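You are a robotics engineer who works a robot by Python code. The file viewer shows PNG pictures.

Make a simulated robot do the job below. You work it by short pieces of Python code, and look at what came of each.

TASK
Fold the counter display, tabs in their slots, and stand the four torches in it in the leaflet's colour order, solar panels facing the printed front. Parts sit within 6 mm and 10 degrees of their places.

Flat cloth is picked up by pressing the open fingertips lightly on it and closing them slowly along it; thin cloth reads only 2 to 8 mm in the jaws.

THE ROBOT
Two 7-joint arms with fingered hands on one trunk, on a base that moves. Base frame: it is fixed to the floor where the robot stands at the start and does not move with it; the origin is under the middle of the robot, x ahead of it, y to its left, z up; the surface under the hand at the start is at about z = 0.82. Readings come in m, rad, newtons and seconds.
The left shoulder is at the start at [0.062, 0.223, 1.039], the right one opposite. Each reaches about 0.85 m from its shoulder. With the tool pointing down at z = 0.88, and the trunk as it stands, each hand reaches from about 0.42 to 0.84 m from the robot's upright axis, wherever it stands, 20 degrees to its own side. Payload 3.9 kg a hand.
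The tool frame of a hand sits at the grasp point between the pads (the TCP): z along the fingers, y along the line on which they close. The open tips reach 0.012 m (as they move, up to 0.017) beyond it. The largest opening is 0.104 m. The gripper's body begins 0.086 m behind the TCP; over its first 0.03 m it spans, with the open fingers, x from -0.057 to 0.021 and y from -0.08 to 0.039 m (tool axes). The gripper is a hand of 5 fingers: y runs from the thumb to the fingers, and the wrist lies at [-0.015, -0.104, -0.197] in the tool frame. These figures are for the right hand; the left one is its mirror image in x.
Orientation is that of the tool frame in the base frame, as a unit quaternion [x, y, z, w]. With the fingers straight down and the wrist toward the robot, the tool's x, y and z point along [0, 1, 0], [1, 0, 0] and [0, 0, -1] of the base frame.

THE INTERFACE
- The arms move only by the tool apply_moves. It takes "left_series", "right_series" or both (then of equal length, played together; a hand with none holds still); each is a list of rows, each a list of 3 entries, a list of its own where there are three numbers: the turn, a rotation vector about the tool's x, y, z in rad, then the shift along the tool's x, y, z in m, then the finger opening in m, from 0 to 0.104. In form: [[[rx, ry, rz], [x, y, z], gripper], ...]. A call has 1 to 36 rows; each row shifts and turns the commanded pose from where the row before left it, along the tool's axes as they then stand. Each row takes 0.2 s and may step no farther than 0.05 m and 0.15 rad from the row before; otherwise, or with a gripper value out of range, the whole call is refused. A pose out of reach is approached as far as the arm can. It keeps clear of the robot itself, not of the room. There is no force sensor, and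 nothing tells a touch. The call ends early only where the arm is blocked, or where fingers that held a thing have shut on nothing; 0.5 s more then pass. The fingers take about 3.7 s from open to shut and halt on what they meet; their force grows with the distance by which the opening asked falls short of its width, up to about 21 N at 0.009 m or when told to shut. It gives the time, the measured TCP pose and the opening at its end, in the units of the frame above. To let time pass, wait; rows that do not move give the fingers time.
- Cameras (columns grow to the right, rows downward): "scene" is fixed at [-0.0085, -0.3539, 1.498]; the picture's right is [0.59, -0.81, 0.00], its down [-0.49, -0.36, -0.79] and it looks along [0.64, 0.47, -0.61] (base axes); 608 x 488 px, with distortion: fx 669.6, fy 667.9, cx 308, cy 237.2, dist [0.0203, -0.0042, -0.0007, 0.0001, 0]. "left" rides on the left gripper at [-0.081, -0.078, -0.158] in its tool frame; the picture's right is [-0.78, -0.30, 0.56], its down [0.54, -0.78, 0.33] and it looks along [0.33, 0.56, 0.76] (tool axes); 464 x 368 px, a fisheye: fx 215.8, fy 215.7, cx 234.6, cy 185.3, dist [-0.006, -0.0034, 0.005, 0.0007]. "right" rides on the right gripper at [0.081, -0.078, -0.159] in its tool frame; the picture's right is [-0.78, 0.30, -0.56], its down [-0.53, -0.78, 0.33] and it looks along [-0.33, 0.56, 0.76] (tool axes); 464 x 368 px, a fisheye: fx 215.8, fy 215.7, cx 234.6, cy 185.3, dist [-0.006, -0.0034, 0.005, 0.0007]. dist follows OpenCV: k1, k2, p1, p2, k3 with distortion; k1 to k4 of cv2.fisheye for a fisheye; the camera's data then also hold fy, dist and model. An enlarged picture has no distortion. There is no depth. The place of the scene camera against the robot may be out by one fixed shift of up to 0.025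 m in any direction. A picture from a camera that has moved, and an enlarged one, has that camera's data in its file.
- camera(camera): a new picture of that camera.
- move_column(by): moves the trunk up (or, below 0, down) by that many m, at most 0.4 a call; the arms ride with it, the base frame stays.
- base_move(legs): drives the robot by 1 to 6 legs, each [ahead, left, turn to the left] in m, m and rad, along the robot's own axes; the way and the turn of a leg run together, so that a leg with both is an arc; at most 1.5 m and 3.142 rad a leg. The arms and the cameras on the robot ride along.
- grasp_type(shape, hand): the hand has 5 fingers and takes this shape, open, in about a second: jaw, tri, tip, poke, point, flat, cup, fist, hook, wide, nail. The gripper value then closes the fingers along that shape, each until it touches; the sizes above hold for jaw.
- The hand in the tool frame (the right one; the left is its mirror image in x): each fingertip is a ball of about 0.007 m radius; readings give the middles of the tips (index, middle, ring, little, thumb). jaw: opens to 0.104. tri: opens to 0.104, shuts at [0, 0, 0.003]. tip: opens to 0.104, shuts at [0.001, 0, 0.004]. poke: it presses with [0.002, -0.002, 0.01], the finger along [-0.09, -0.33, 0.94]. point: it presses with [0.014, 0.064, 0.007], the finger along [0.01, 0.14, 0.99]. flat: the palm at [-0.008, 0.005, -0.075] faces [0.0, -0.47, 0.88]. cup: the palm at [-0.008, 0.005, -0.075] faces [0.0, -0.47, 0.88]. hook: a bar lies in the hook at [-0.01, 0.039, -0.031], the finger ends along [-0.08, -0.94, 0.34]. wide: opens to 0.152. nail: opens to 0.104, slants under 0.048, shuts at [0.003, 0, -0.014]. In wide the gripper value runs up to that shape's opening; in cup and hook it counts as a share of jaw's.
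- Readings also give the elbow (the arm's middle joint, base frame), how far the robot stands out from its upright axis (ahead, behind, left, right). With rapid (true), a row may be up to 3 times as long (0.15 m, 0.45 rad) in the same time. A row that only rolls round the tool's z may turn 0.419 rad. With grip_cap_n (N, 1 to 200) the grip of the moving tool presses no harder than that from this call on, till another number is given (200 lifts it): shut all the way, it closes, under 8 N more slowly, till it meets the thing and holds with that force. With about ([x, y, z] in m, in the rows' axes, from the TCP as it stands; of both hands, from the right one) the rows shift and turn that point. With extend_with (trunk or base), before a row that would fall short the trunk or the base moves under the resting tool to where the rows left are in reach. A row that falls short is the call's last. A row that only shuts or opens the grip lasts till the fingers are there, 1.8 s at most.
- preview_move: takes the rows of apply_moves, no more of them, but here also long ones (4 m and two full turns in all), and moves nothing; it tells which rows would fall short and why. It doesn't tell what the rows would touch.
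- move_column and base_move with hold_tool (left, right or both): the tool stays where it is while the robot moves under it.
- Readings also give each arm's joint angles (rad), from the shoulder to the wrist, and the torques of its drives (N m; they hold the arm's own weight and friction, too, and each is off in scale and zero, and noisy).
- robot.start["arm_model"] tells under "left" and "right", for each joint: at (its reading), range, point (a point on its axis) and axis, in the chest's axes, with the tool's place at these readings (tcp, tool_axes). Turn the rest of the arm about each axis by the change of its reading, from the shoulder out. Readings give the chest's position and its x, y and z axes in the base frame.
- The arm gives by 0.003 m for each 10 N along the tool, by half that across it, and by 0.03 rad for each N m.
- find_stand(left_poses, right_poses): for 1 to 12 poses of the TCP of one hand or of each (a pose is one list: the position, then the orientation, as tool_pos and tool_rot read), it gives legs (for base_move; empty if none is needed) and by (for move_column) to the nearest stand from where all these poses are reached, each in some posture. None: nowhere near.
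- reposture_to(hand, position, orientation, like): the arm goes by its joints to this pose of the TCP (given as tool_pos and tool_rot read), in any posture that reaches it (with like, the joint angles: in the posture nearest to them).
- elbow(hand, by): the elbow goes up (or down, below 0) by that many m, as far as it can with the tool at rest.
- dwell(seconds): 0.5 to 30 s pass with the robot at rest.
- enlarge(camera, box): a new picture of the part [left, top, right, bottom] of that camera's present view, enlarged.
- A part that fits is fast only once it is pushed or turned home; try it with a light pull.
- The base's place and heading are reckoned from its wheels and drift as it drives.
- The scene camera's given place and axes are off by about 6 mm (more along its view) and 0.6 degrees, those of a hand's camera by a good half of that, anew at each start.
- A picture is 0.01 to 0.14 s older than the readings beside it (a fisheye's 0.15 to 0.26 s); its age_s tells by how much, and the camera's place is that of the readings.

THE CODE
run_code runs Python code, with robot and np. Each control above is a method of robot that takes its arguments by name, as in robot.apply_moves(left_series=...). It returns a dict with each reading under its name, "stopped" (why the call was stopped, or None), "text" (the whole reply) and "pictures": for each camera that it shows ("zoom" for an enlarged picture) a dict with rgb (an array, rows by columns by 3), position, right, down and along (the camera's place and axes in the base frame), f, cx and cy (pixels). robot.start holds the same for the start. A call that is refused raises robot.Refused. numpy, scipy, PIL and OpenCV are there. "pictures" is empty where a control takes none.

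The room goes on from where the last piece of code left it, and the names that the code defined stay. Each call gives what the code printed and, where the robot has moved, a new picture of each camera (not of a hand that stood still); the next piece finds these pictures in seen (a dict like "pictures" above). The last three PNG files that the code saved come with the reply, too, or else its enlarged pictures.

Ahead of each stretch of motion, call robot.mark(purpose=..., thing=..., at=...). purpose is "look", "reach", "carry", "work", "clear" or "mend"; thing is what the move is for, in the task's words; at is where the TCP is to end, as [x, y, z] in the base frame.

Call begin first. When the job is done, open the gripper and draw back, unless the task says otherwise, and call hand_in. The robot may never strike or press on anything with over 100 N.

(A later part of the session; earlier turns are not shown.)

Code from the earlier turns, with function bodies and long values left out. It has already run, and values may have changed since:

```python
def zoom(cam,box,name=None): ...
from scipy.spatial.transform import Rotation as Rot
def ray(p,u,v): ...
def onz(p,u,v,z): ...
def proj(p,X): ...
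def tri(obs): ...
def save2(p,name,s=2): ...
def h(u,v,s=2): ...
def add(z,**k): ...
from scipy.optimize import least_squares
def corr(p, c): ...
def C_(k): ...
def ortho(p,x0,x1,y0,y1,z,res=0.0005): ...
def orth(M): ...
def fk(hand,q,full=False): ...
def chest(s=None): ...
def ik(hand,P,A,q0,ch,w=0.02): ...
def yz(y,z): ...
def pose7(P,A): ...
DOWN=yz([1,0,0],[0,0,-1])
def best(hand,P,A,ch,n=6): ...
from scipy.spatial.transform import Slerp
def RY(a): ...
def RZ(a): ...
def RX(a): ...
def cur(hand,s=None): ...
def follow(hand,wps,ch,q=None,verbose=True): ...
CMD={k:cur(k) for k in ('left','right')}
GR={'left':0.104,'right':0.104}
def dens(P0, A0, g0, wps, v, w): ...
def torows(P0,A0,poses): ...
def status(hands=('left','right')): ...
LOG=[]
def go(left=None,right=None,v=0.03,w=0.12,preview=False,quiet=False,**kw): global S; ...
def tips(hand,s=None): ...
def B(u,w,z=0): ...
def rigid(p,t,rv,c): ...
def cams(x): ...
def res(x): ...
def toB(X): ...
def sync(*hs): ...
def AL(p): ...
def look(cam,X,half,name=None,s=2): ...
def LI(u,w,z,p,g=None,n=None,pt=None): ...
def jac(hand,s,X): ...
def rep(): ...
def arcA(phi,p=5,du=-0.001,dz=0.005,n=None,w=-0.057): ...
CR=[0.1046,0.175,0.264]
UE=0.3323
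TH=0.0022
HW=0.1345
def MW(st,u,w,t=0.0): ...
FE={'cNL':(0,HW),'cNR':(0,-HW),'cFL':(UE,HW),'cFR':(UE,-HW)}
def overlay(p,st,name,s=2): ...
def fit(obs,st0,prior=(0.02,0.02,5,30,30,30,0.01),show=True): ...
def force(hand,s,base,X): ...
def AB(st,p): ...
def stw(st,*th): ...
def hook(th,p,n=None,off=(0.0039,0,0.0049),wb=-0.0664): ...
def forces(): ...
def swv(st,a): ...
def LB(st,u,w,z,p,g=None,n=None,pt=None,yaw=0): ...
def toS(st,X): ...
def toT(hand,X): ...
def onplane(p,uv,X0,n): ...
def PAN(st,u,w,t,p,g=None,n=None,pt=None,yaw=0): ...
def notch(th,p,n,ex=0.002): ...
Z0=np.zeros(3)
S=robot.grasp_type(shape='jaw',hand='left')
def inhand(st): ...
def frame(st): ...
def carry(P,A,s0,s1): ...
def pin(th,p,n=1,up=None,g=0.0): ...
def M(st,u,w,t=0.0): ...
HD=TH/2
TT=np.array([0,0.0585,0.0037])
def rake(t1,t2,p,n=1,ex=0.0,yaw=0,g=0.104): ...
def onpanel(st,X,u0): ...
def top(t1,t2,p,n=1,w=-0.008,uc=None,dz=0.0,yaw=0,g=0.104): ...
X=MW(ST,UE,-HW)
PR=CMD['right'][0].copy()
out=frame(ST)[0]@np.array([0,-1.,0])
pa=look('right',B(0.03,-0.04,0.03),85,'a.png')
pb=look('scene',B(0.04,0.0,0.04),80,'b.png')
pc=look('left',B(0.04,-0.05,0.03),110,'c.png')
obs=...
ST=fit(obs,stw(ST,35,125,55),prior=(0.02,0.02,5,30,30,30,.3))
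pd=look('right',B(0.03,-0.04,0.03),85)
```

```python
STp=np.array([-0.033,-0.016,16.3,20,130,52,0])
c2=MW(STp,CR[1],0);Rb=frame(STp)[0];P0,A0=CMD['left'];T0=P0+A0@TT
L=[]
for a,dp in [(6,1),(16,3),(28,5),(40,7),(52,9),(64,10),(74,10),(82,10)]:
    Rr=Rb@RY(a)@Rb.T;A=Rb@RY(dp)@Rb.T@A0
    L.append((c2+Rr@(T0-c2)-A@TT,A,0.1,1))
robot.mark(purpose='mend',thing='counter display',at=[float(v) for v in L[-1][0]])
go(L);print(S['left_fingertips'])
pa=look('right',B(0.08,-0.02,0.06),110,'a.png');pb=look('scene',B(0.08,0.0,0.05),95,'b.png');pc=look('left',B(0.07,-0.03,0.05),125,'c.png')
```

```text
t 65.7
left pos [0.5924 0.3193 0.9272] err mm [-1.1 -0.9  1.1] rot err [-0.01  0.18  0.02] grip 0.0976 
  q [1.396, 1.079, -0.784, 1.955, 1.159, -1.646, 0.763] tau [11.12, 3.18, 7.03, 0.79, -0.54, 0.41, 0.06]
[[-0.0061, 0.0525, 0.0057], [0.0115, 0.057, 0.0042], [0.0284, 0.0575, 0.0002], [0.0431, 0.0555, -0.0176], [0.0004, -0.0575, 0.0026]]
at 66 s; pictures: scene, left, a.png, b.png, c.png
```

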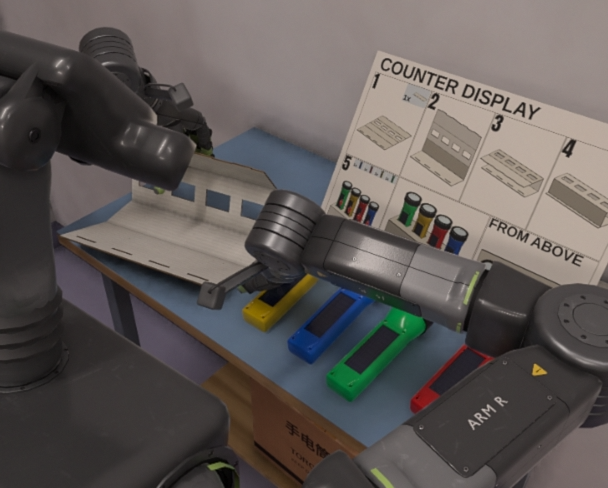

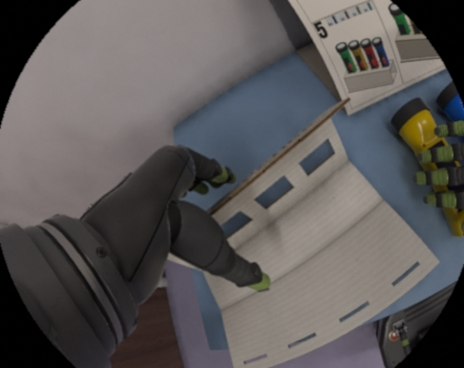

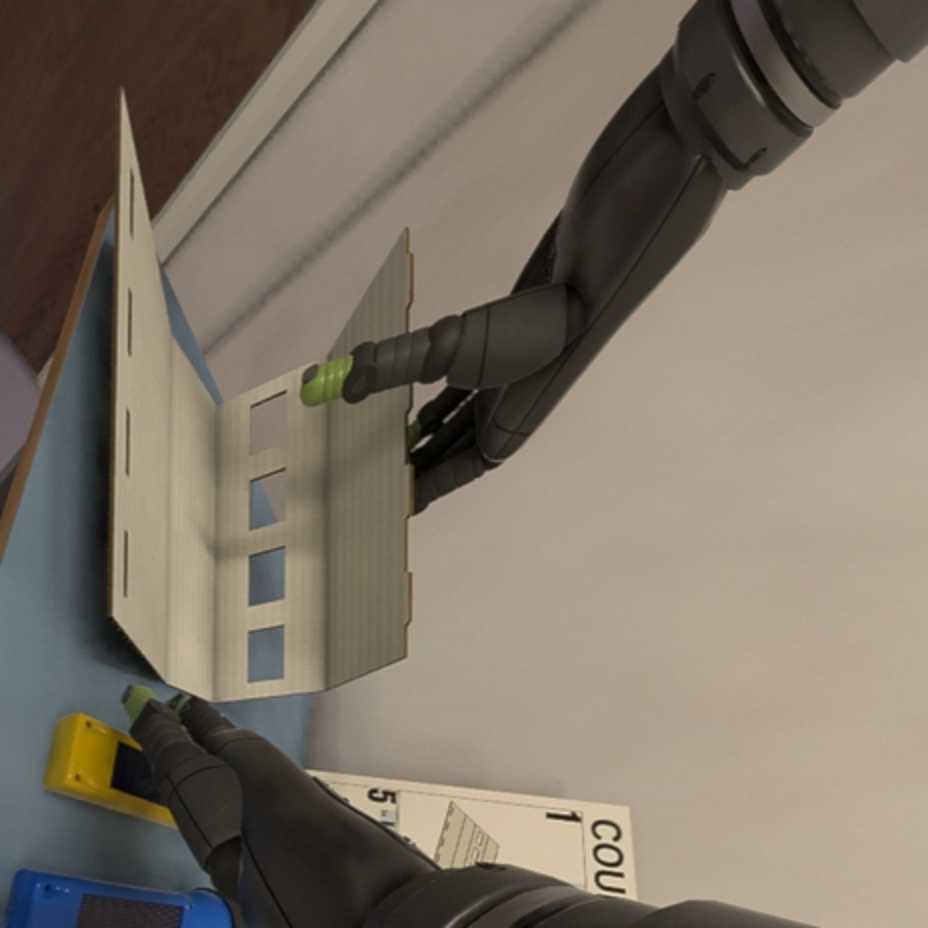

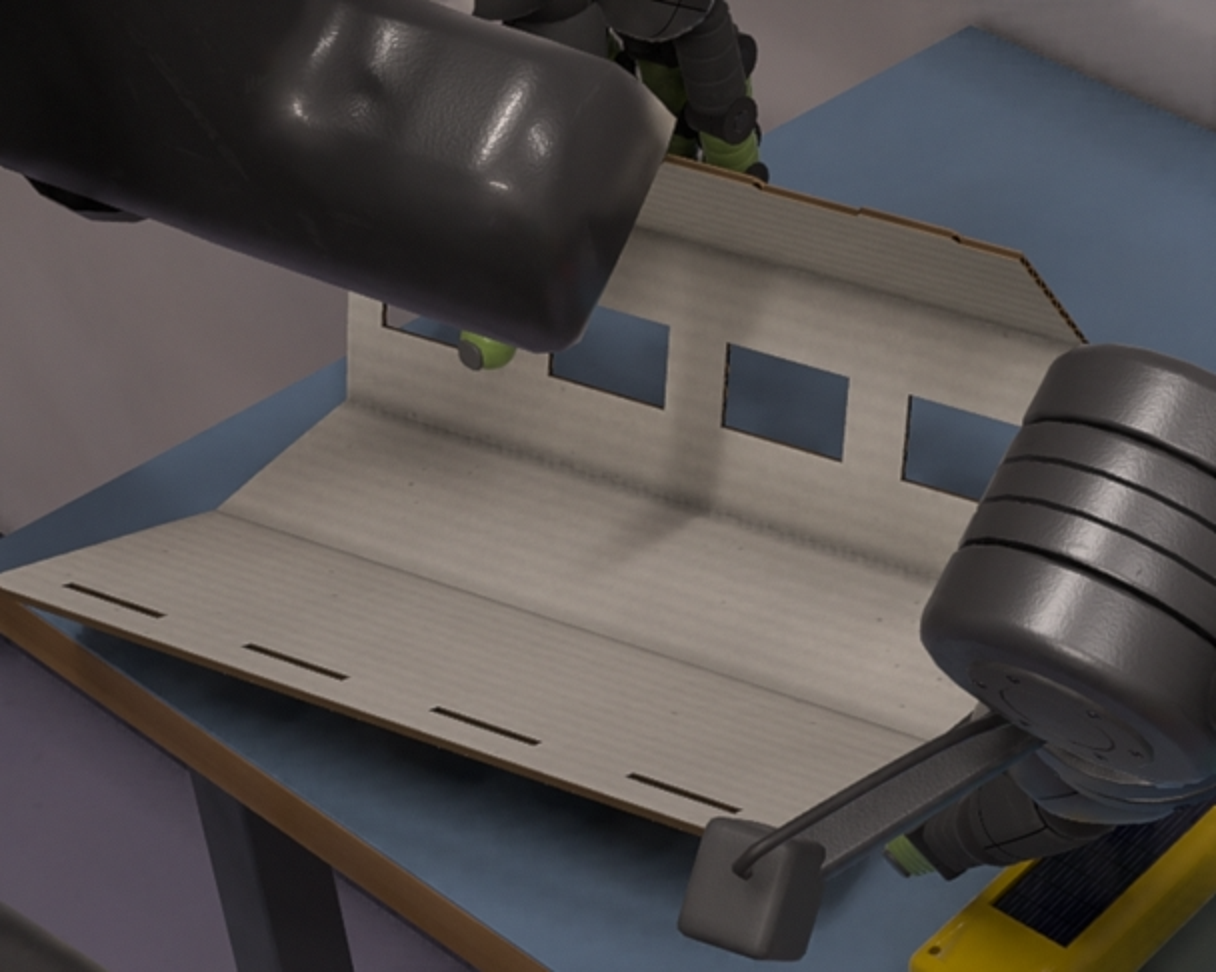

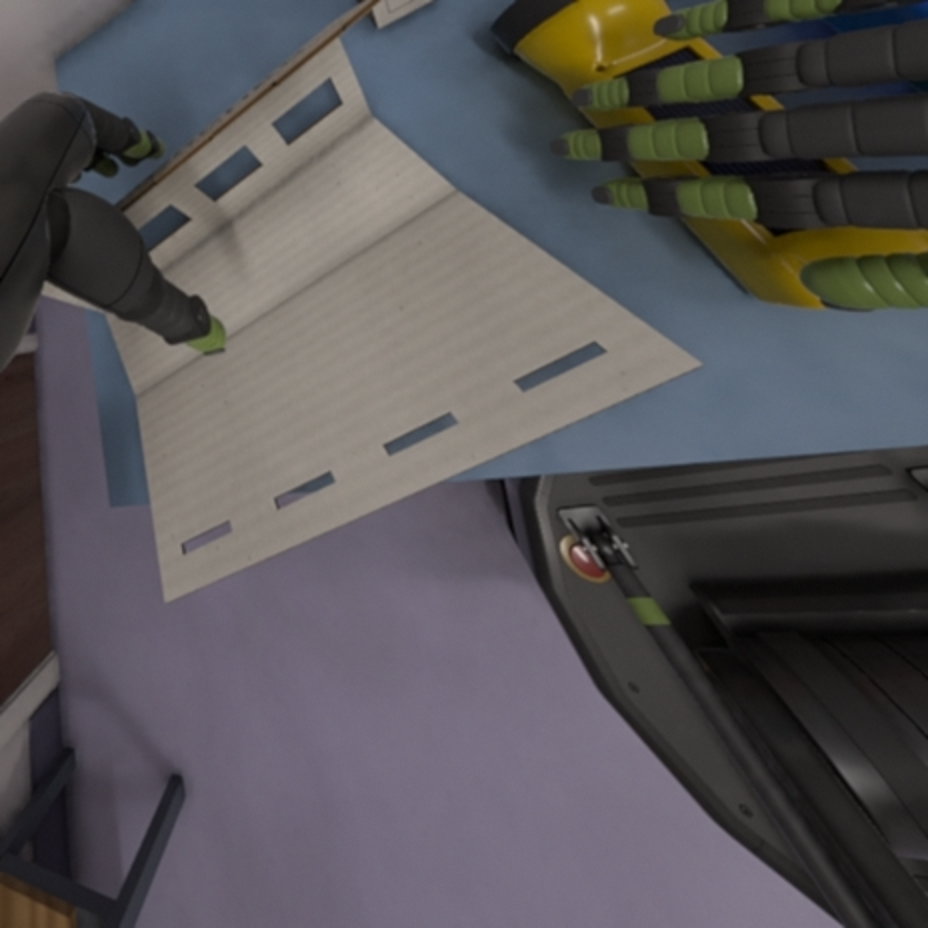

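```python
def M(st,u,w,t=0.0):
    th0=st[6] if len(st)>6 else 0
    a=np.radians(th0);u0=0;p=np.array([0,-HD])
    if th0<0: p=p+CR[0]*np.array([1-np.cos(a),-np.sin(a)])
    for c,th in zip(CR,st[3:6]):
        if u<=c: break
        p=p+(c-u0)*np.array([np.cos(a),np.sin(a)]);u0=c;a+=np.radians(th)
    p=p+(u-u0)*np.array([np.cos(a),np.sin(a)])+(HD-t)*np.array([-np.sin(a),np.cos(a)])
    return RZ(st[2])@np.array([p[0],w,p[1]])+[st[0],st[1],0]
obs=[(pa,dict(cNR=(111,615),cNL=(123,87),cFR=(406,657),cFL=(406,227),h1NL=(250,404),h1FL=(287,389),h1FR=(286,443),h2NL=(249,479),h2FL=(286,467),h2FR=(285,522),h2NR=(248,532),h3NL=(248,554),h3FL=(285,545),h3FR=(284,601),h3NR=(247,607),h4NL=(247,629),h4FL=(284,624),h4FR=(283,680),h4NR=(246,683),k2R=(213,700),k3R=(326,690))),
(pb,dict(h3FL=(725,341),h3NL=(721,427),h3NR=(842,463),h3FR=(849,377),h4FL=(907,394),h4NL=(901,479),h2NR=(665,409),h2FR=(669,325),h1NL=(381,328),s1NL=(61,585),s1FR=(168,615),s2NL=(240,646),s2FR=(351,677),s3NL=(428,710),s3FR=(543,742),s4NL=(625,776),s4FR=(745,809))),
(pc,dict(cNL=(167,602),cNR=(702,365),h4FL=(271,123),h4FR=(331,76),h4NR=(343,103),h4NL=(286,146),s4NL=(524,392),s4NR=(608,352),s3NR=(459,423),s3NL=(388,455),s1NL=(183,555)))]
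ST=fit(obs,[-0.02,-0.01,15,20,65,50,-20],prior=(0.03,0.03,5,30,30,30,30))
print([M(ST,*FE[n]) for n in ('cNL','cNR','k3R','cFR')],toS(ST,MW(ST,CR[2],0)),toS(ST,MW(ST,UE,0)),toS(ST,tips('left')),toS(ST,tips('right')))
```

```text
state [ -0.0366  -0.0128  14.0722  22.6335  73.3478  51.0737 -22.6246] +- [0.0008 0.0007 0.0814 1.0074 0.7851 0.5611 0.42  ] res mm [0.6 1.1 0.8 0.6 0.8 0.6 0.9 0.8 0.5 1.4 1.2 1.2 0.5 1.6 1.  1.9 0.5 1.4 1.  2.2 1.6 0.7 0.3 0.5 0.  0.6 0.1 0.4 0.3 0.7 0.3 0.2 0.2 0.1 0.  0.2 0.3
 0.7 0.8 0.6 0.3 1.  0.3 1.3 0.4 0.2 0.2 0.5 0.4]
[array([-0.0611,  0.1197,  0.0402]), array([ 0.0043, -0.1412,  0.0402]), array([ 0.1896, -0.0948,  0.0845]), array([ 0.1522, -0.1042,  0.1399])] [0.1994 0.     0.0845] [0.161  0.     0.1399] [[ 0.2067 -0.0138  0.0964]
 [ 0.2136  0.003   0.0971]
 [ 0.2166  0.0198  0.1005]
 [ 0.2179  0.035   0.1179]
 [ 0.0991  0.0075  0.107 ]] [[ 0.0644 -0.1693  0.0365]
 [ 0.0905 -0.1758  0.0369]
 [ 0.1009 -0.1904  0.0501]
 [ 0.1029 -0.2155  0.0741]
 [ 0.0146 -0.1788  0.0538]]
at 66 s; pictures: none, as the robot has not moved
```

```python
ftR=np.mean([l['right_fingertips'] for l in LOG if l['right_joint torques'][4]<-0.9]+[S['right_fingertips']],0);print(ftR,np.array(S['right_fingertips']))
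ftR=np.array(S['right_fingertips'])
def f(a):
    d=RZ(a[0])@RX(a[1])@RY(12)@DOWN@(ftR[2]-ftR[1]);return [d[0]+0.002,d[2]-0.001]
a=least_squares(f,[20,10]).x;ARel=RZ(a[0])@RX(a[1])@RY(12)@DOWN;print(a,(ARel@(ftR-ftR[1]).T).T)
ALip=frame(ST)[0]@ARel;WL=-0.085
def lip(st,u,t,n=1): return (MW(st,u,WL,-t)-ALip@ftR[1],ALip,None,n)
STF=np.r_[ST[:6],0]
def SIDE(st,tilt): return frame(st)[0]@RY(tilt)@yz([0,-1,0],[0,0,-1])
WB=-0.0657
def brg(st,u,t,tilt,g=None,n=1,pt=(0,0,0.003)):
    A=SIDE(st,tilt);return (MW(st,u,WB,t)-A@np.array(pt),A,g,n)
print(toS(ST,MW(STF,CR[2],0)),toS(ST,MW(STF,UE,0)))
R_=[lip(ST,0.0035,0.018,8)]
follow('right',[('hover',*R_[0][:2]),('press',*lip(STF,0.006,-0.002)[:2])],chest())
P0,A0=CMD['left']
L=[(P0+[0.01,0,0.075],A0,None,3),brg(STF,0.22,0.024,5,n=14)]
L[1]=(L[1][0]+[0,0,0.085],)+L[1][1:]
LL=L+[brg(STF,0.22,0.024,5,n=3)]+[brg(stw(ST,t1,t2,51),0.227,-0.004,tl,n=2) for t1,t2,tl in [(42,105,-10),(45,133,-10),(90,90,-10),(135,45,-10)]]
follow('left',[(str(i),a[0],a[1]) for i,a in enumerate(LL)],chest())
go(LL,R_+[lip(STF,0.006,-0.002,3)],preview=True);
```

```text
[[ 0.012   0.0957 -0.0235]
 [-0.0114  0.106  -0.0188]
 [-0.032   0.0986 -0.0239]
 [-0.0546  0.0755 -0.0366]
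 [ 0.0404  0.0561 -0.0473]] [[ 0.0122  0.0959 -0.0251]
 [-0.0118  0.1061 -0.0185]
 [-0.032   0.0986 -0.0239]
 [-0.0548  0.0761 -0.0375]
 [ 0.0404  0.0561 -0.0473]]
[11.089  16.0227] [[-0.0124  0.0187  0.0149]
 [ 0.      0.      0.    ]
 [-0.002  -0.0221  0.001 ]
 [-0.0157 -0.0522  0.012 ]
 [-0.0497  0.0305  0.0515]]
[ 0.1592 -0.      0.1144] [0.1024 0.     0.1507]
   hover [ 1.67 -0.05 -1.36  2.   -2.01  1.56 -1.48] 0.0 0.0 [ 0.46 -0.19  1.02]
   press [ 1.58 -0.04 -1.49  2.04 -2.15  1.5  -1.43] 0.0 0.0 [ 0.45 -0.19  0.98]
   0 [ 1.58  0.98 -0.77  1.78  1.2  -1.78  0.67] 0.0 0.0 [0.33 0.49 1.02]
   1 [ 1.6   0.66 -0.7   1.14  1.7  -1.87 -0.8 ] 0.0 0.0 [0.4  0.42 1.01]
   2 [ 1.41  0.71 -0.7   1.23  1.67 -1.74 -0.87] 0.0 0.0 [0.38 0.43 0.96]
   3 [ 1.15  0.98 -0.58  1.86  1.65 -1.49 -0.7 ] 0.0 0.0 [0.3  0.49 0.94]
   4 [ 1.07  1.01 -0.58  1.9   1.64 -1.43 -0.72] 0.0 0.0 [0.29 0.5  0.94]
   5 [ 1.04  1.11 -0.53  2.09  1.7  -1.41 -0.6 ] 0.0 0.0 [0.26 0.51 0.95]
   6 [ 0.89  1.25 -0.48  2.28  1.7  -1.27 -0.54] 0.0 0.0 [0.22 0.53 0.96]
28 rows; every row is in reach
left fingertips at the last pose, as now bent (base frame): [[0.459, 0.173, 0.863], [0.477, 0.171, 0.866], [0.492, 0.174, 0.873], [0.503, 0.178, 0.894], [0.443, 0.282, 0.867]]
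right fingertips at the last pose, as now bent (base frame): [[0.445, 0.223, 0.834], [0.461, 0.207, 0.82], [0.463, 0.184, 0.821], [0.456, 0.152, 0.831], [0.406, 0.228, 0.871]]
at 66 s; pictures: scene
```

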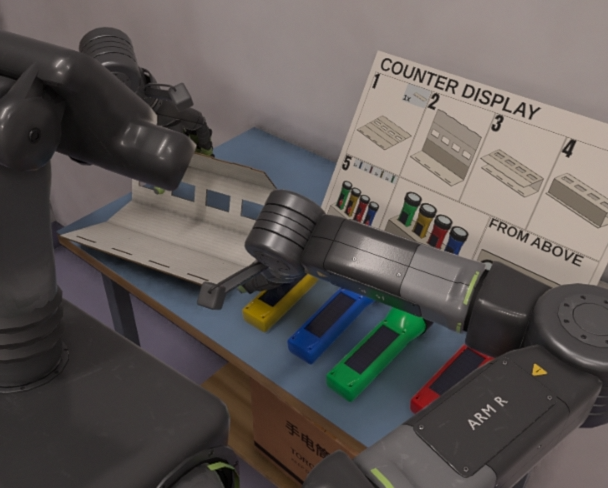

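```python
def via(start,end,pt,n,ease=True,lift=0.0):
    P0,A0=start[:2];P1,A1=end[:2];pt=np.array(pt,float);sl=Slerp([0,1],Rot.from_matrix([A0,A1]));out=[]
    g=end[2] if len(end)>2 else None
    for i in range(1,n+1):
        t=i/n;t=(0.5*t+0.5*t*t*(3-2*t)) if ease else t
        A=sl(t).as_matrix();out.append(((P0+A0@pt)*(1-t)+(P1+A1@pt)*t-A@pt+[0,0,lift*np.sin(np.pi*t)],A,g,1))
    return out
R_=via(CMD['right'],lip(ST,0.0035,0.018),ftR[1],13,lift=0.022)
for r in R_[::2]: print(np.round(toS(ST,r[0]+ftR@r[1].T),3).tolist())
e=brg(STF,0.22,0.024,5);e=(e[0]+[0,0,0.095],e[1])
L=[(P0+[0.01,0,0.075],A0,None,3)]+via((P0+[0.01,0,0.075],A0),e,Z0,14)
robot.mark(purpose='mend',thing='counter display',at=[float(v) for v in brg(STF,0.22,0.024,5)[0]])
go(L,[(None,None,None,3)]+R_)
S=robot.grasp_type(shape='tip',hand='left');GR['left']=0.104;print(S['left_fingertips'],S['right_fingertips'])
print(onpanel(ST,tips('right'),0.01))
pa=look('right',tips('right')[1],70,'a.png');pb=look('scene',tips('right')[1],50,'b.png');pc=look('left',tips('right')[1],35,'c.png')
```

```text
[[0.061, -0.163, 0.041], [0.087, -0.171, 0.041], [0.097, -0.186, 0.054], [0.099, -0.212, 0.077], [0.012, -0.171, 0.059]]
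[[0.053, -0.148, 0.054], [0.077, -0.158, 0.052], [0.086, -0.176, 0.063], [0.086, -0.203, 0.085], [0.003, -0.153, 0.075]]
[[0.042, -0.13, 0.068], [0.065, -0.143, 0.063], [0.072, -0.162, 0.072], [0.07, -0.191, 0.091], [-0.006, -0.129, 0.092]]
[[0.031, -0.11, 0.077], [0.051, -0.126, 0.069], [0.056, -0.146, 0.075], [0.051, -0.177, 0.092], [-0.015, -0.105, 0.104]]
[[0.02, -0.092, 0.078], [0.038, -0.109, 0.067], [0.04, -0.131, 0.071], [0.031, -0.161, 0.085], [-0.023, -0.083, 0.109]]
[[0.012, -0.076, 0.074], [0.026, -0.095, 0.061], [0.026, -0.117, 0.063], [0.015, -0.147, 0.075], [-0.028, -0.066, 0.108]]
[[0.006, -0.066, 0.07], [0.019, -0.085, 0.055], [0.017, -0.107, 0.056], [0.003, -0.137, 0.067], [-0.031, -0.054, 0.107]]
t 69.7
left pos [0.6348 0.2614 0.9932] err mm [-1.7 -0.4  0.5] rot err [0.15 0.08 0.19] grip 0.0976 
  q [1.644, 0.684, -0.75, 1.185, 1.745, -1.859, -0.742] tau [14.75, 1.14, 5.86, 2.55, 0.45, 0.56, 0.07]
right pos [0.3704 0.1775 0.8847] err mm [-0.6 -0.2  0.6] rot err [-0.22 -0.11 -0.06] grip 0.0959 
  q [1.744, -0.031, -1.386, 2.046, -1.977, 1.522, -1.419] tau [14.0, 0.09, 4.94, 1.25, -1.17, -0.32, -0.19]
[[-0.0007, 0.0569, 0.0032], [0.009, -0.0041, -0.0454], [0.0251, -0.0088, -0.0503], [0.0365, -0.0092, -0.0559], [0.0004, -0.0593, 0.001]] [[0.0122, 0.0959, -0.0251], [-0.0118, 0.1061, -0.0185], [-0.032, 0.0986, -0.0239], [-0.0548, 0.0761, -0.0375], [0.0404, 0.0561, -0.0473]]
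[[-0.0143 -0.0667 -0.0272]
 [ 0.0028 -0.0854 -0.0184]
 [ 0.0006 -0.1075 -0.0186]
 [-0.0164 -0.1375 -0.0236]
 [-0.0628 -0.0547 -0.0466]]
at 72 s; pictures: scene, right, left, a.png, b.png, c.png
```

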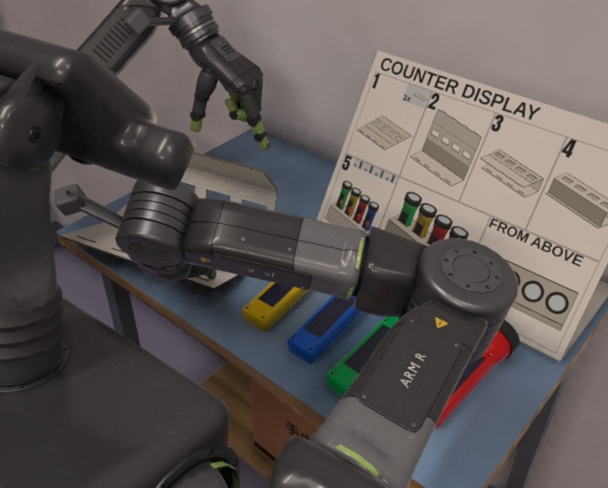

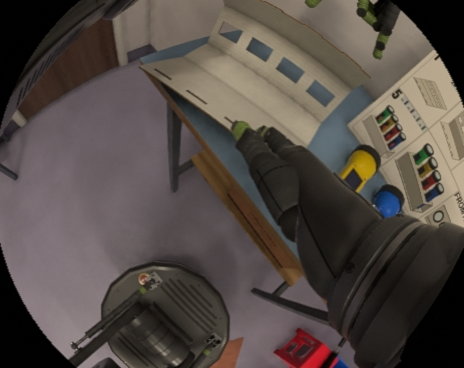

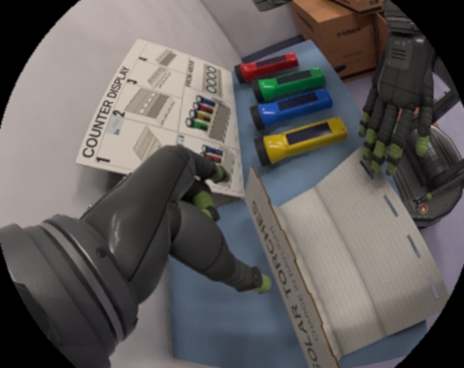

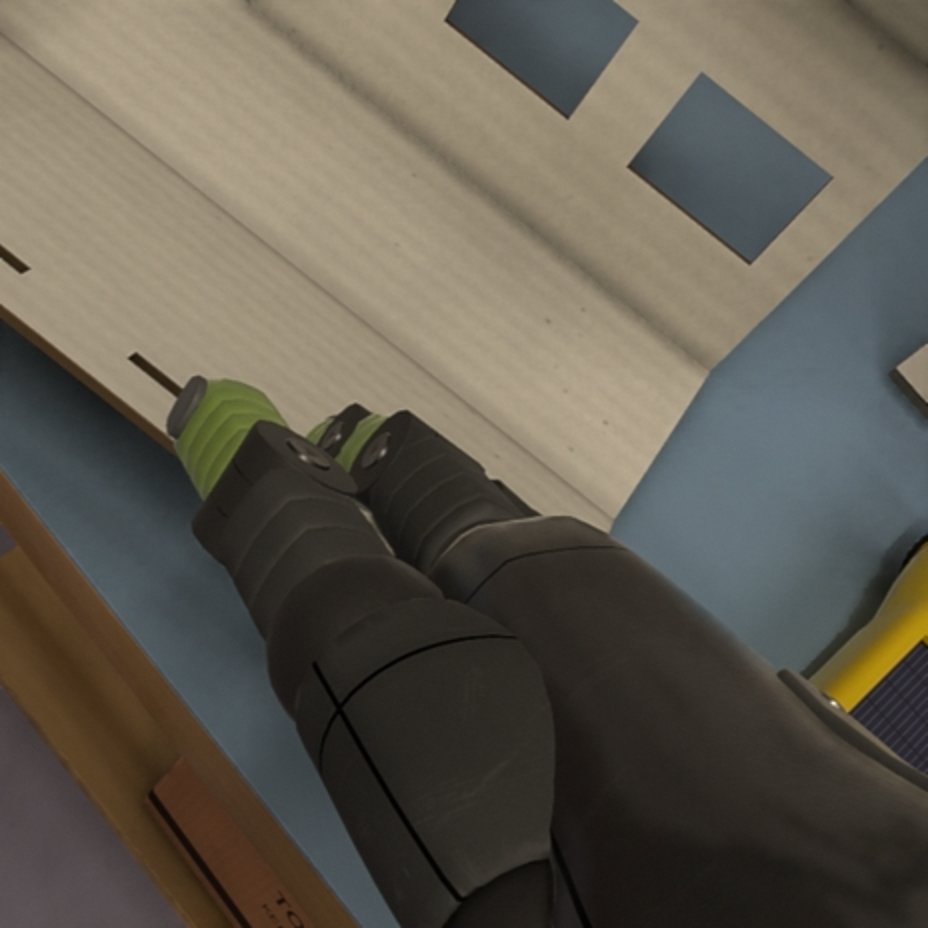

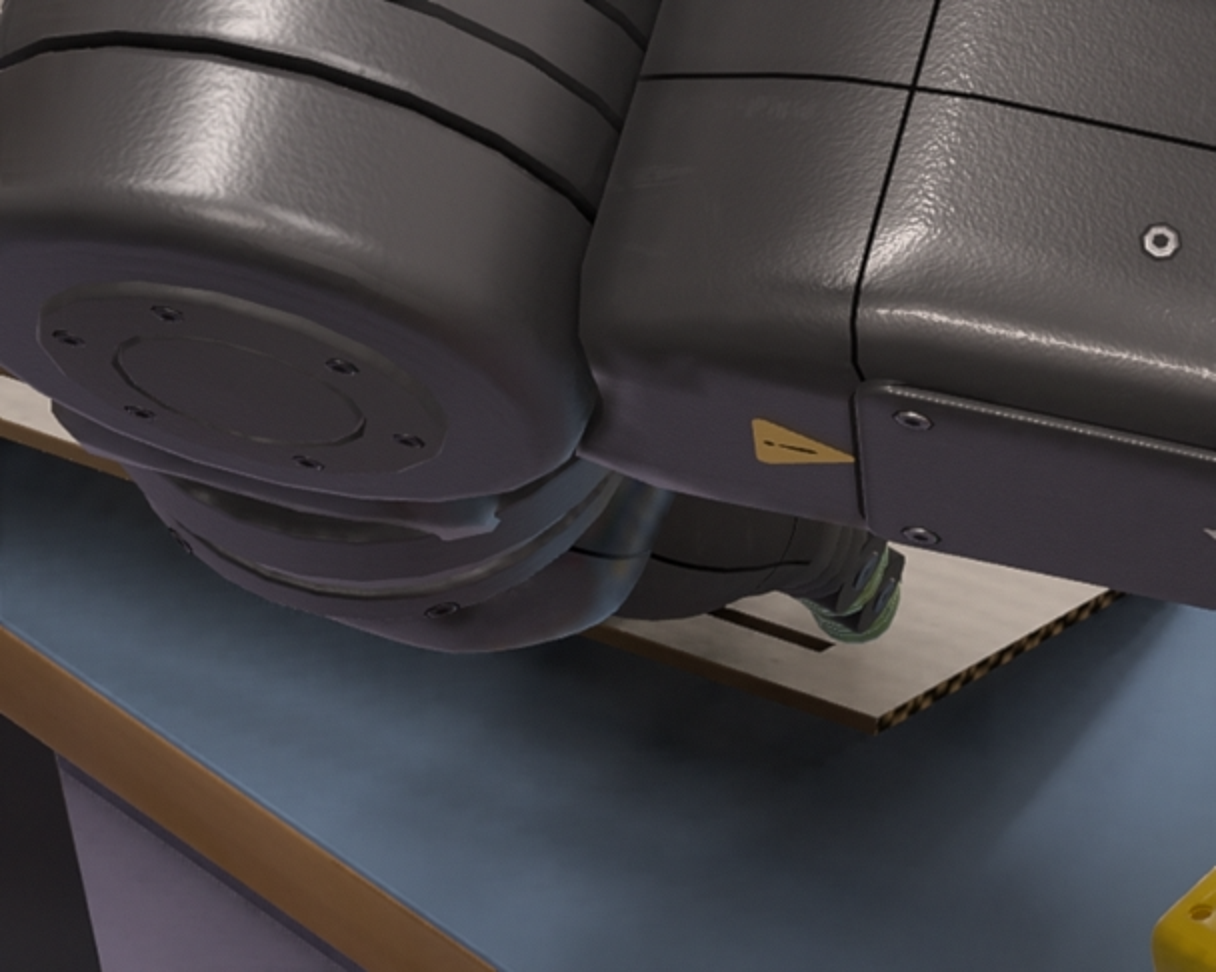

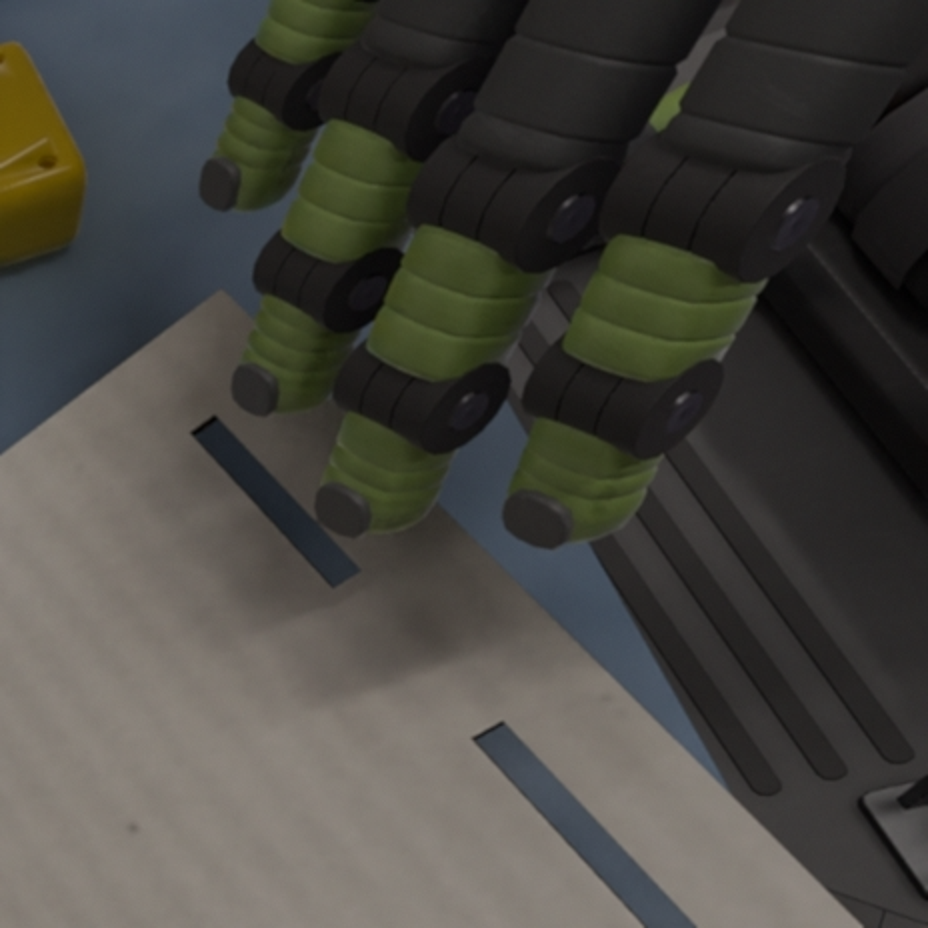

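```python
for n,uv in dict(s4NR=(214,415),s4FL=(334,589),cNR=(222,290)).items(): print(n,proj(pc,MW(ST,*FE[n]))*2+.5,uv)
print(proj(pc,tips('right')[:3])*2+.5,[(578,485),(382,478),(288,365)])
def tilt0(a): return np.r_[ST[:6],a]
R_=[lip(ST,0.004,0.007,2)]+[lip(tilt0(a),0.004+0.0026*(1-a/ST[6]),0.0068,1) for a in (-18,-12,-6,-1)]+[lip(STF,0.0055,-0.003,2)]
L=[(None,None,0.093,2),brg(STF,0.2185,0.024,5,0.04,n=9)]
robot.mark(purpose='reach',thing='counter display',at=[float(v) for v in L[-1][0]])
go(L,R_);print(S['left_fingertips'],S['right_fingertips'])
print(onpanel(STF,tips('right'),0.01),onpanel(STF,tips('left'),0.22))
pa=look('right',MW(STF,0.2,-0.03),75,'a.png');pb=look('scene',MW(STF,0.25,-0.03),70,'b.png');pc=look('left',MW(STF,0.05,-0.05),100,'c.png')
```

```text
s4NR [[220.1346 422.0598]] (214, 415)
s4FL [[342.8818 596.0665]] (334, 589)
cNR [[227.267  294.4059]] (222, 290)
[[592.8128 492.6835]
 [385.3288 488.4783]
 [298.513  376.6029]] [(578, 485), (382, 478), (288, 365)]
t 74.2
left pos [0.6365 0.2615 0.8969] err mm [-0.2 -0.3  0.7] rot err [0.16 0.08 0.31] grip 0.0427 
  q [1.417, 0.737, -0.745, 1.286, 1.7, -1.712, -0.824] tau [14.65, 3.14, 6.4, 2.92, 0.64, 0.38, 0.1]
right pos [0.3581 0.1757 0.8291] err mm [-0.   0.6  3.4] rot err [ 0.49 -1.8  -0.09] grip 0.0959 
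  q [1.738, -0.03, -1.588, 2.101, -2.121, 1.395, -1.293] tau [12.48, -0.36, 3.03, 0.25, 0.39, -0.03, 0.0]
[[0.0004, 0.0273, 0.0036], [0.0081, -0.0032, -0.0476], [0.0251, -0.0067, -0.0551], [0.0364, -0.0075, -0.0616], [0.0008, -0.0304, 0.0038]] [[0.0122, 0.0959, -0.0251], [-0.0105, 0.1067, -0.0208], [-0.032, 0.0988, -0.0246], [-0.0548, 0.0761, -0.0375], [0.0404, 0.0561, -0.0473]]
[[-0.0071 -0.0659 -0.0184]
 [ 0.0066 -0.0837 -0.0064]
 [ 0.0041 -0.1068 -0.0055]
 [-0.0103 -0.1367 -0.0153]
 [-0.0455 -0.0541 -0.0539]] [[ 0.2184 -0.0933  0.0243]
 [ 0.2673 -0.0629  0.0415]
 [ 0.2714 -0.0593  0.0596]
 [ 0.2757 -0.0584  0.0719]
 [ 0.2184 -0.0356  0.0243]]
at 74 s; pictures: scene, right, left, a.png, b.png, c.png
```

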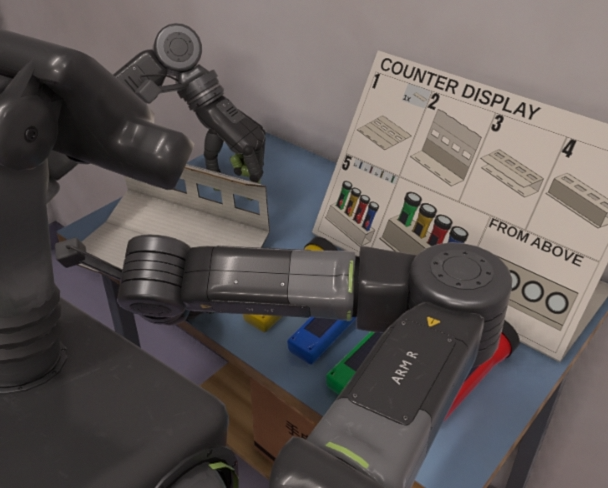

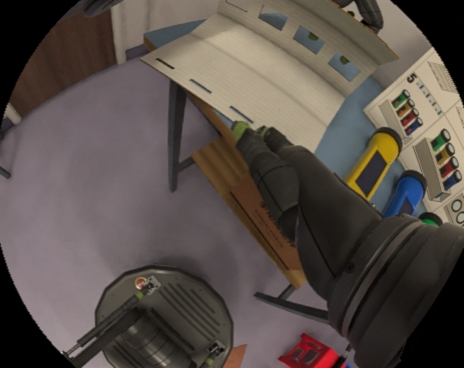

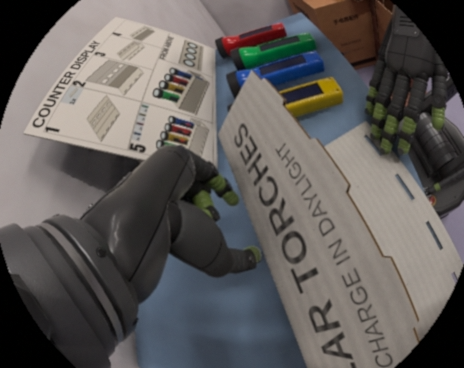

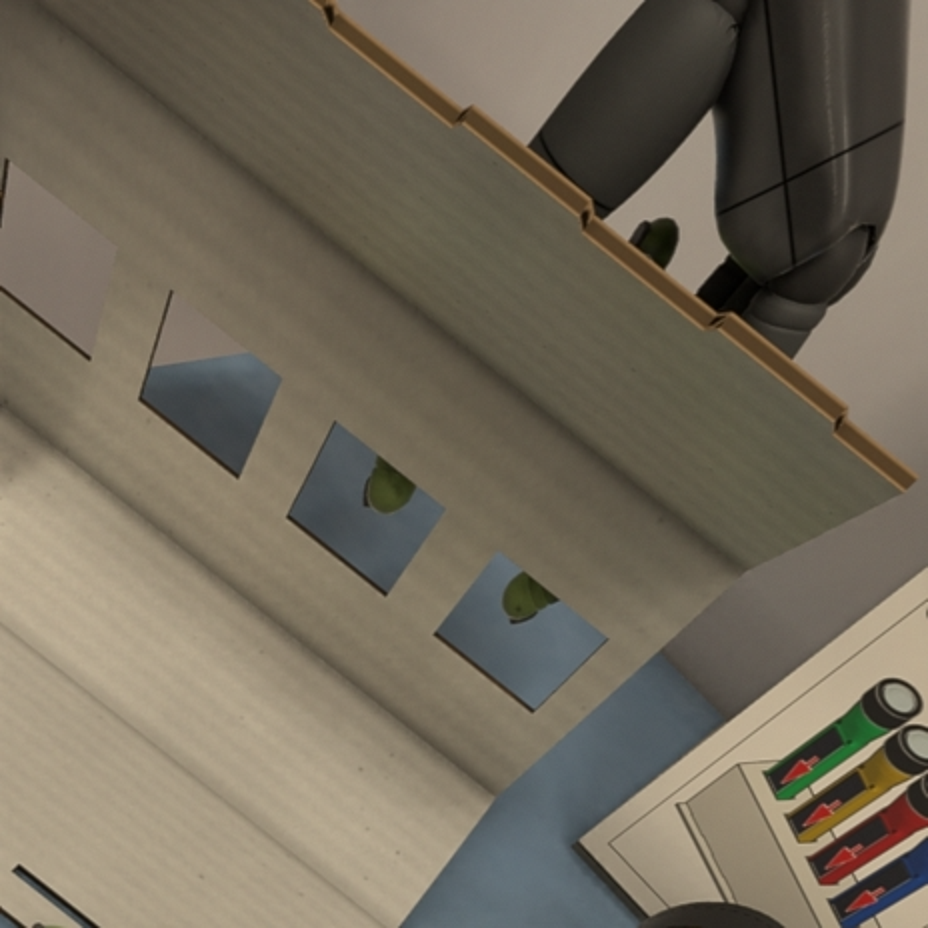

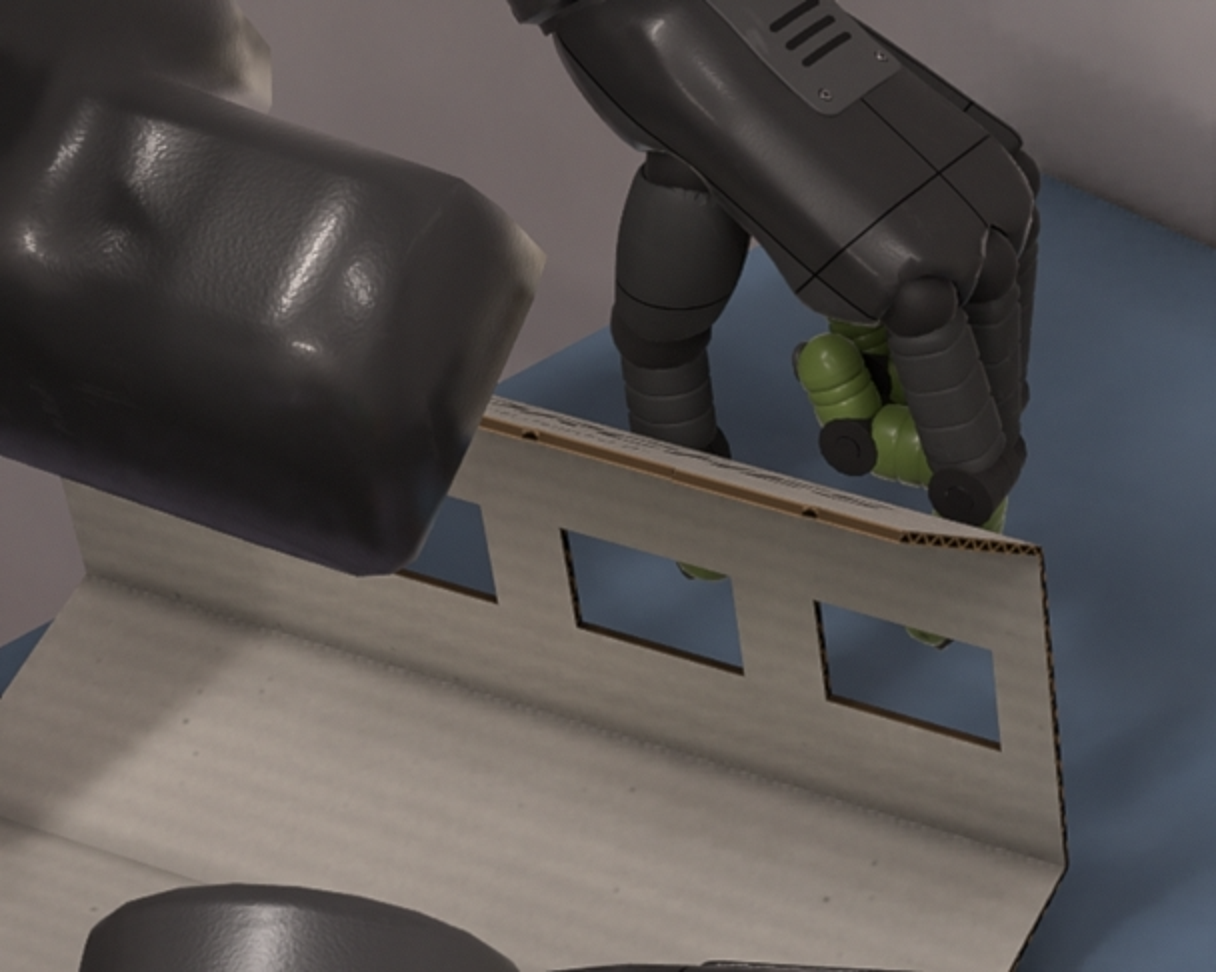

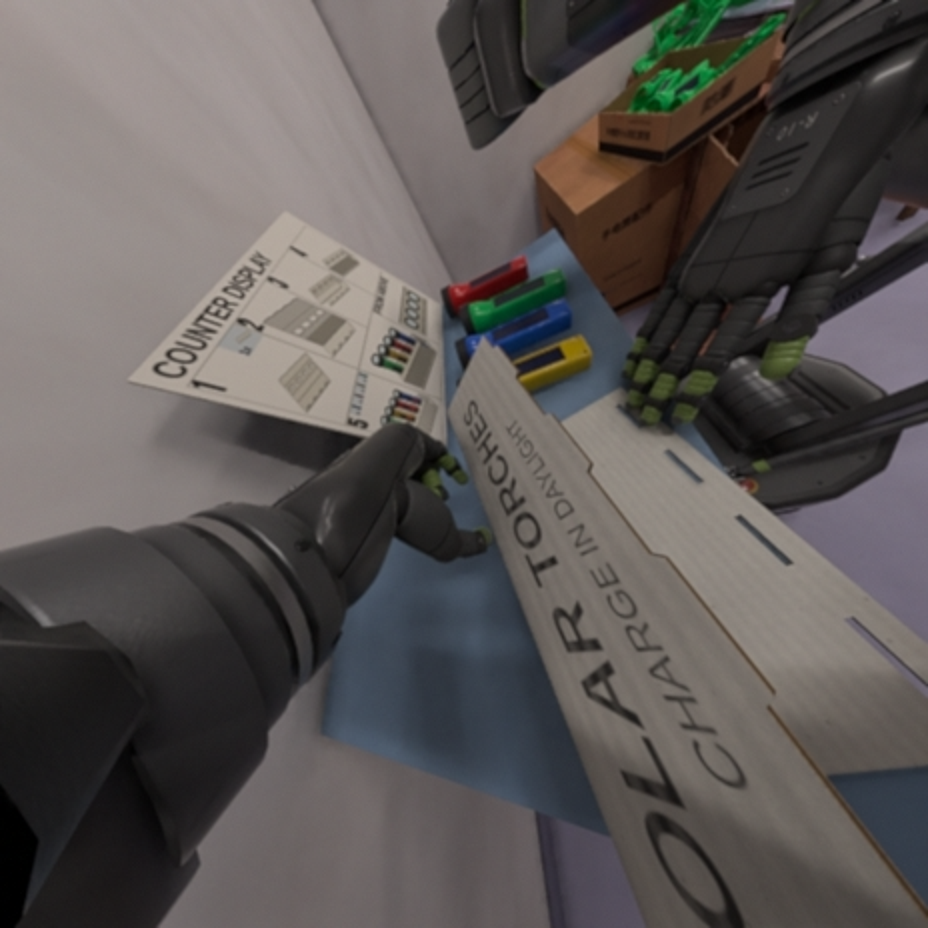

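```python
obs=[(pa,dict(h1FL=(6,157),h1NR=(90,362),h2FL=(170,289),h2NL=(137,400),h2NR=(238,479),h2FR=(282,379),h3FL=(334,421),h3NL=(286,517),h3NR=(385,597),h3FR=(446,510),h4FL=(498,552),h4NL=(433,635),h4NR=(533,713),h4FR=(608,641),s3FL=(18,864))),
(pb,dict(h3FL=(559,527),h3NL=(577,628),h3NR=(744,676),h3FR=(732,577),h4FL=(812,599),h4NL=(825,700),h4NR=(1001,751),h4FR=(992,651),h2NR=(498,605),cFR=(899,543),k2L=(86,575))),
(pc,dict(s1FR=(845,620),s2FR=(734,517),s2NL=(792,563),s3FR=(665,452),s3NL=(704,480)))]
ST=fit(obs,STF,prior=(0.01,0.01,5,30,30,30,.3))
print(onpanel(ST,tips('right'),0.01),onpanel(ST,tips('left')[[0,4]],0.22))
RC=np.array([-0.008,0,-0.0098]);WB=-0.0668
def rim(t1,t2,tilt,g=None,n=1,ex=0.0): return brg(stw(ST,t1,t2,51),0.2342,TH+ex,tilt,g,n,pt=RC)
L=[rim(ST[3],ST[4],22,n=3,ex=0.008),rim(ST[3],ST[4],25,n=1),rim(26,79,25),rim(29,84,25),rim(32,88,25),rim(34,90,24)]
follow('left',[(str(i),a[0],a[1]) for i,a in enumerate(L)],chest())
go(L,preview=True)
pc=look('left',tips('right')[1],35,'c.png')
```

```text
state [-0.0367 -0.0132 14.167  19.1493 74.5742 52.4098 -0.0081] +- [0.0007 0.0007 0.1334 0.8072 0.7428 0.8462 0.2698] res mm [0.3 0.3 0.3 0.3 0.  0.1 0.4 0.1 0.2 0.2 0.1 0.2 0.2 0.4 0.3 0.4 0.2 0.1 0.4 0.5 0.2 0.2 0.2 0.1 0.2 0.3 0.3 0.1 1.1 1.  1.1]
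[[-0.007  -0.0655 -0.0184]
 [ 0.0067 -0.0834 -0.0064]
 [ 0.0041 -0.1064 -0.0055]
 [-0.0103 -0.1364 -0.0153]
 [-0.0454 -0.0536 -0.0538]] [[ 0.2234 -0.0932  0.0213]
 [ 0.2233 -0.0355  0.0215]]
   0 [ 1.49  0.6  -0.79  0.91  1.77 -1.9  -0.85] 0.0 0.0 [0.4  0.4  0.98]
   1 [ 1.48  0.6  -0.79  0.91  1.79 -1.93 -0.82] 0.0 0.0 [0.4  0.4  0.98]
   2 [ 1.45  0.64 -0.77  1.02  1.83 -1.92 -0.75] 0.0 0.0 [0.4  0.41 0.97]
   3 [ 1.43  0.67 -0.76  1.09  1.84 -1.91 -0.71] 0.0 0.0 [0.39 0.42 0.97]
   4 [ 1.41  0.69 -0.75  1.14  1.86 -1.9  -0.68] 0.0 0.0 [0.38 0.42 0.96]
   5 [ 1.39  0.71 -0.74  1.19  1.86 -1.89 -0.67] 0.0 0.0 [0.38 0.43 0.96]
8 rows; every row is in reach
left fingertips at the last pose, as now bent (base frame): [[0.587, 0.223, 0.893], [0.609, 0.259, 0.937], [0.627, 0.266, 0.937], [0.639, 0.269, 0.939], [0.576, 0.279, 0.894]]
at 74 s; pictures: scene, c.png
```

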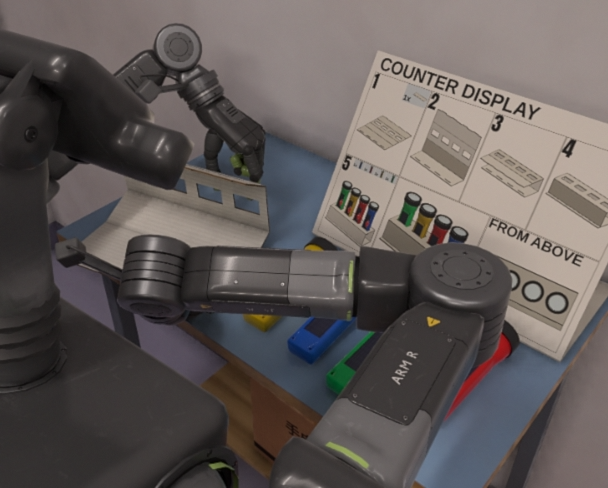

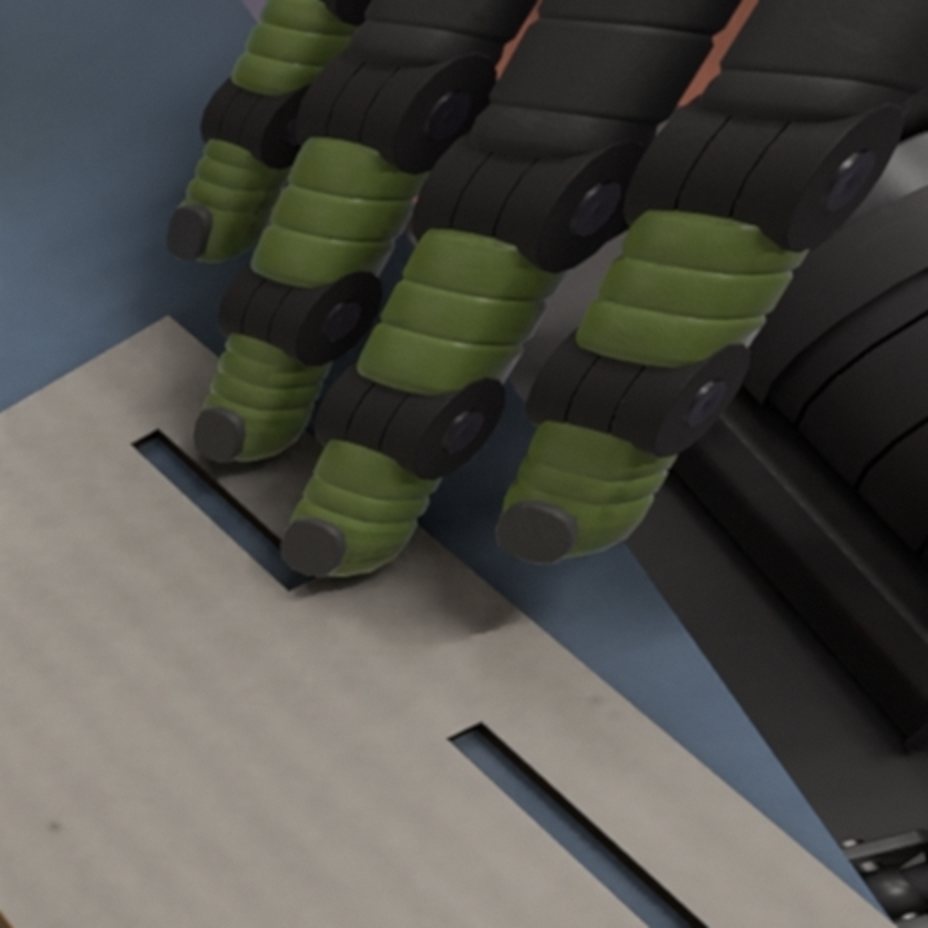

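```python
L=[rim(ST[3],ST[4],22,n=3,ex=0.008),rim(ST[3],ST[4],25,n=1),rim(24,80,25),rim(28,85,25),rim(31,89,25,0.036),rim(33,91,24,0.031)]
robot.mark(purpose='reach',thing='counter display',at=[float(v) for v in L[-1][0]])
go(L);print(S['left_fingertips'])
STe=stw(ST,33,91,52)
pa=look('right',MW(STe,0.22,-0.05),75,'a.png');pb=look('scene',MW(STe,0.25,-0.03),70,'b.png');pc=look('left',MW(STe,0.23,-0.066),70,'c.png')
```

```text
t 76.3
left pos [0.5847 0.2499 0.8975] err mm [ 0.2 -0.1  1.2] rot err [-0.26  0.36  0.17] grip 0.0258 
  q [1.426, 0.745, -0.831, 1.239, 1.929, -1.831, -0.646] tau [15.18, 2.04, 6.45, 2.69, 0.81, 0.04, 0.01]
[[-0.001, 0.0146, 0.0025], [0.0074, -0.004, -0.052], [0.0252, -0.0068, -0.0604], [0.0358, -0.0067, -0.0656], [-0.0001, -0.0135, 0.0013]]
at 76 s; pictures: scene, left, a.png, b.png, c.png
```

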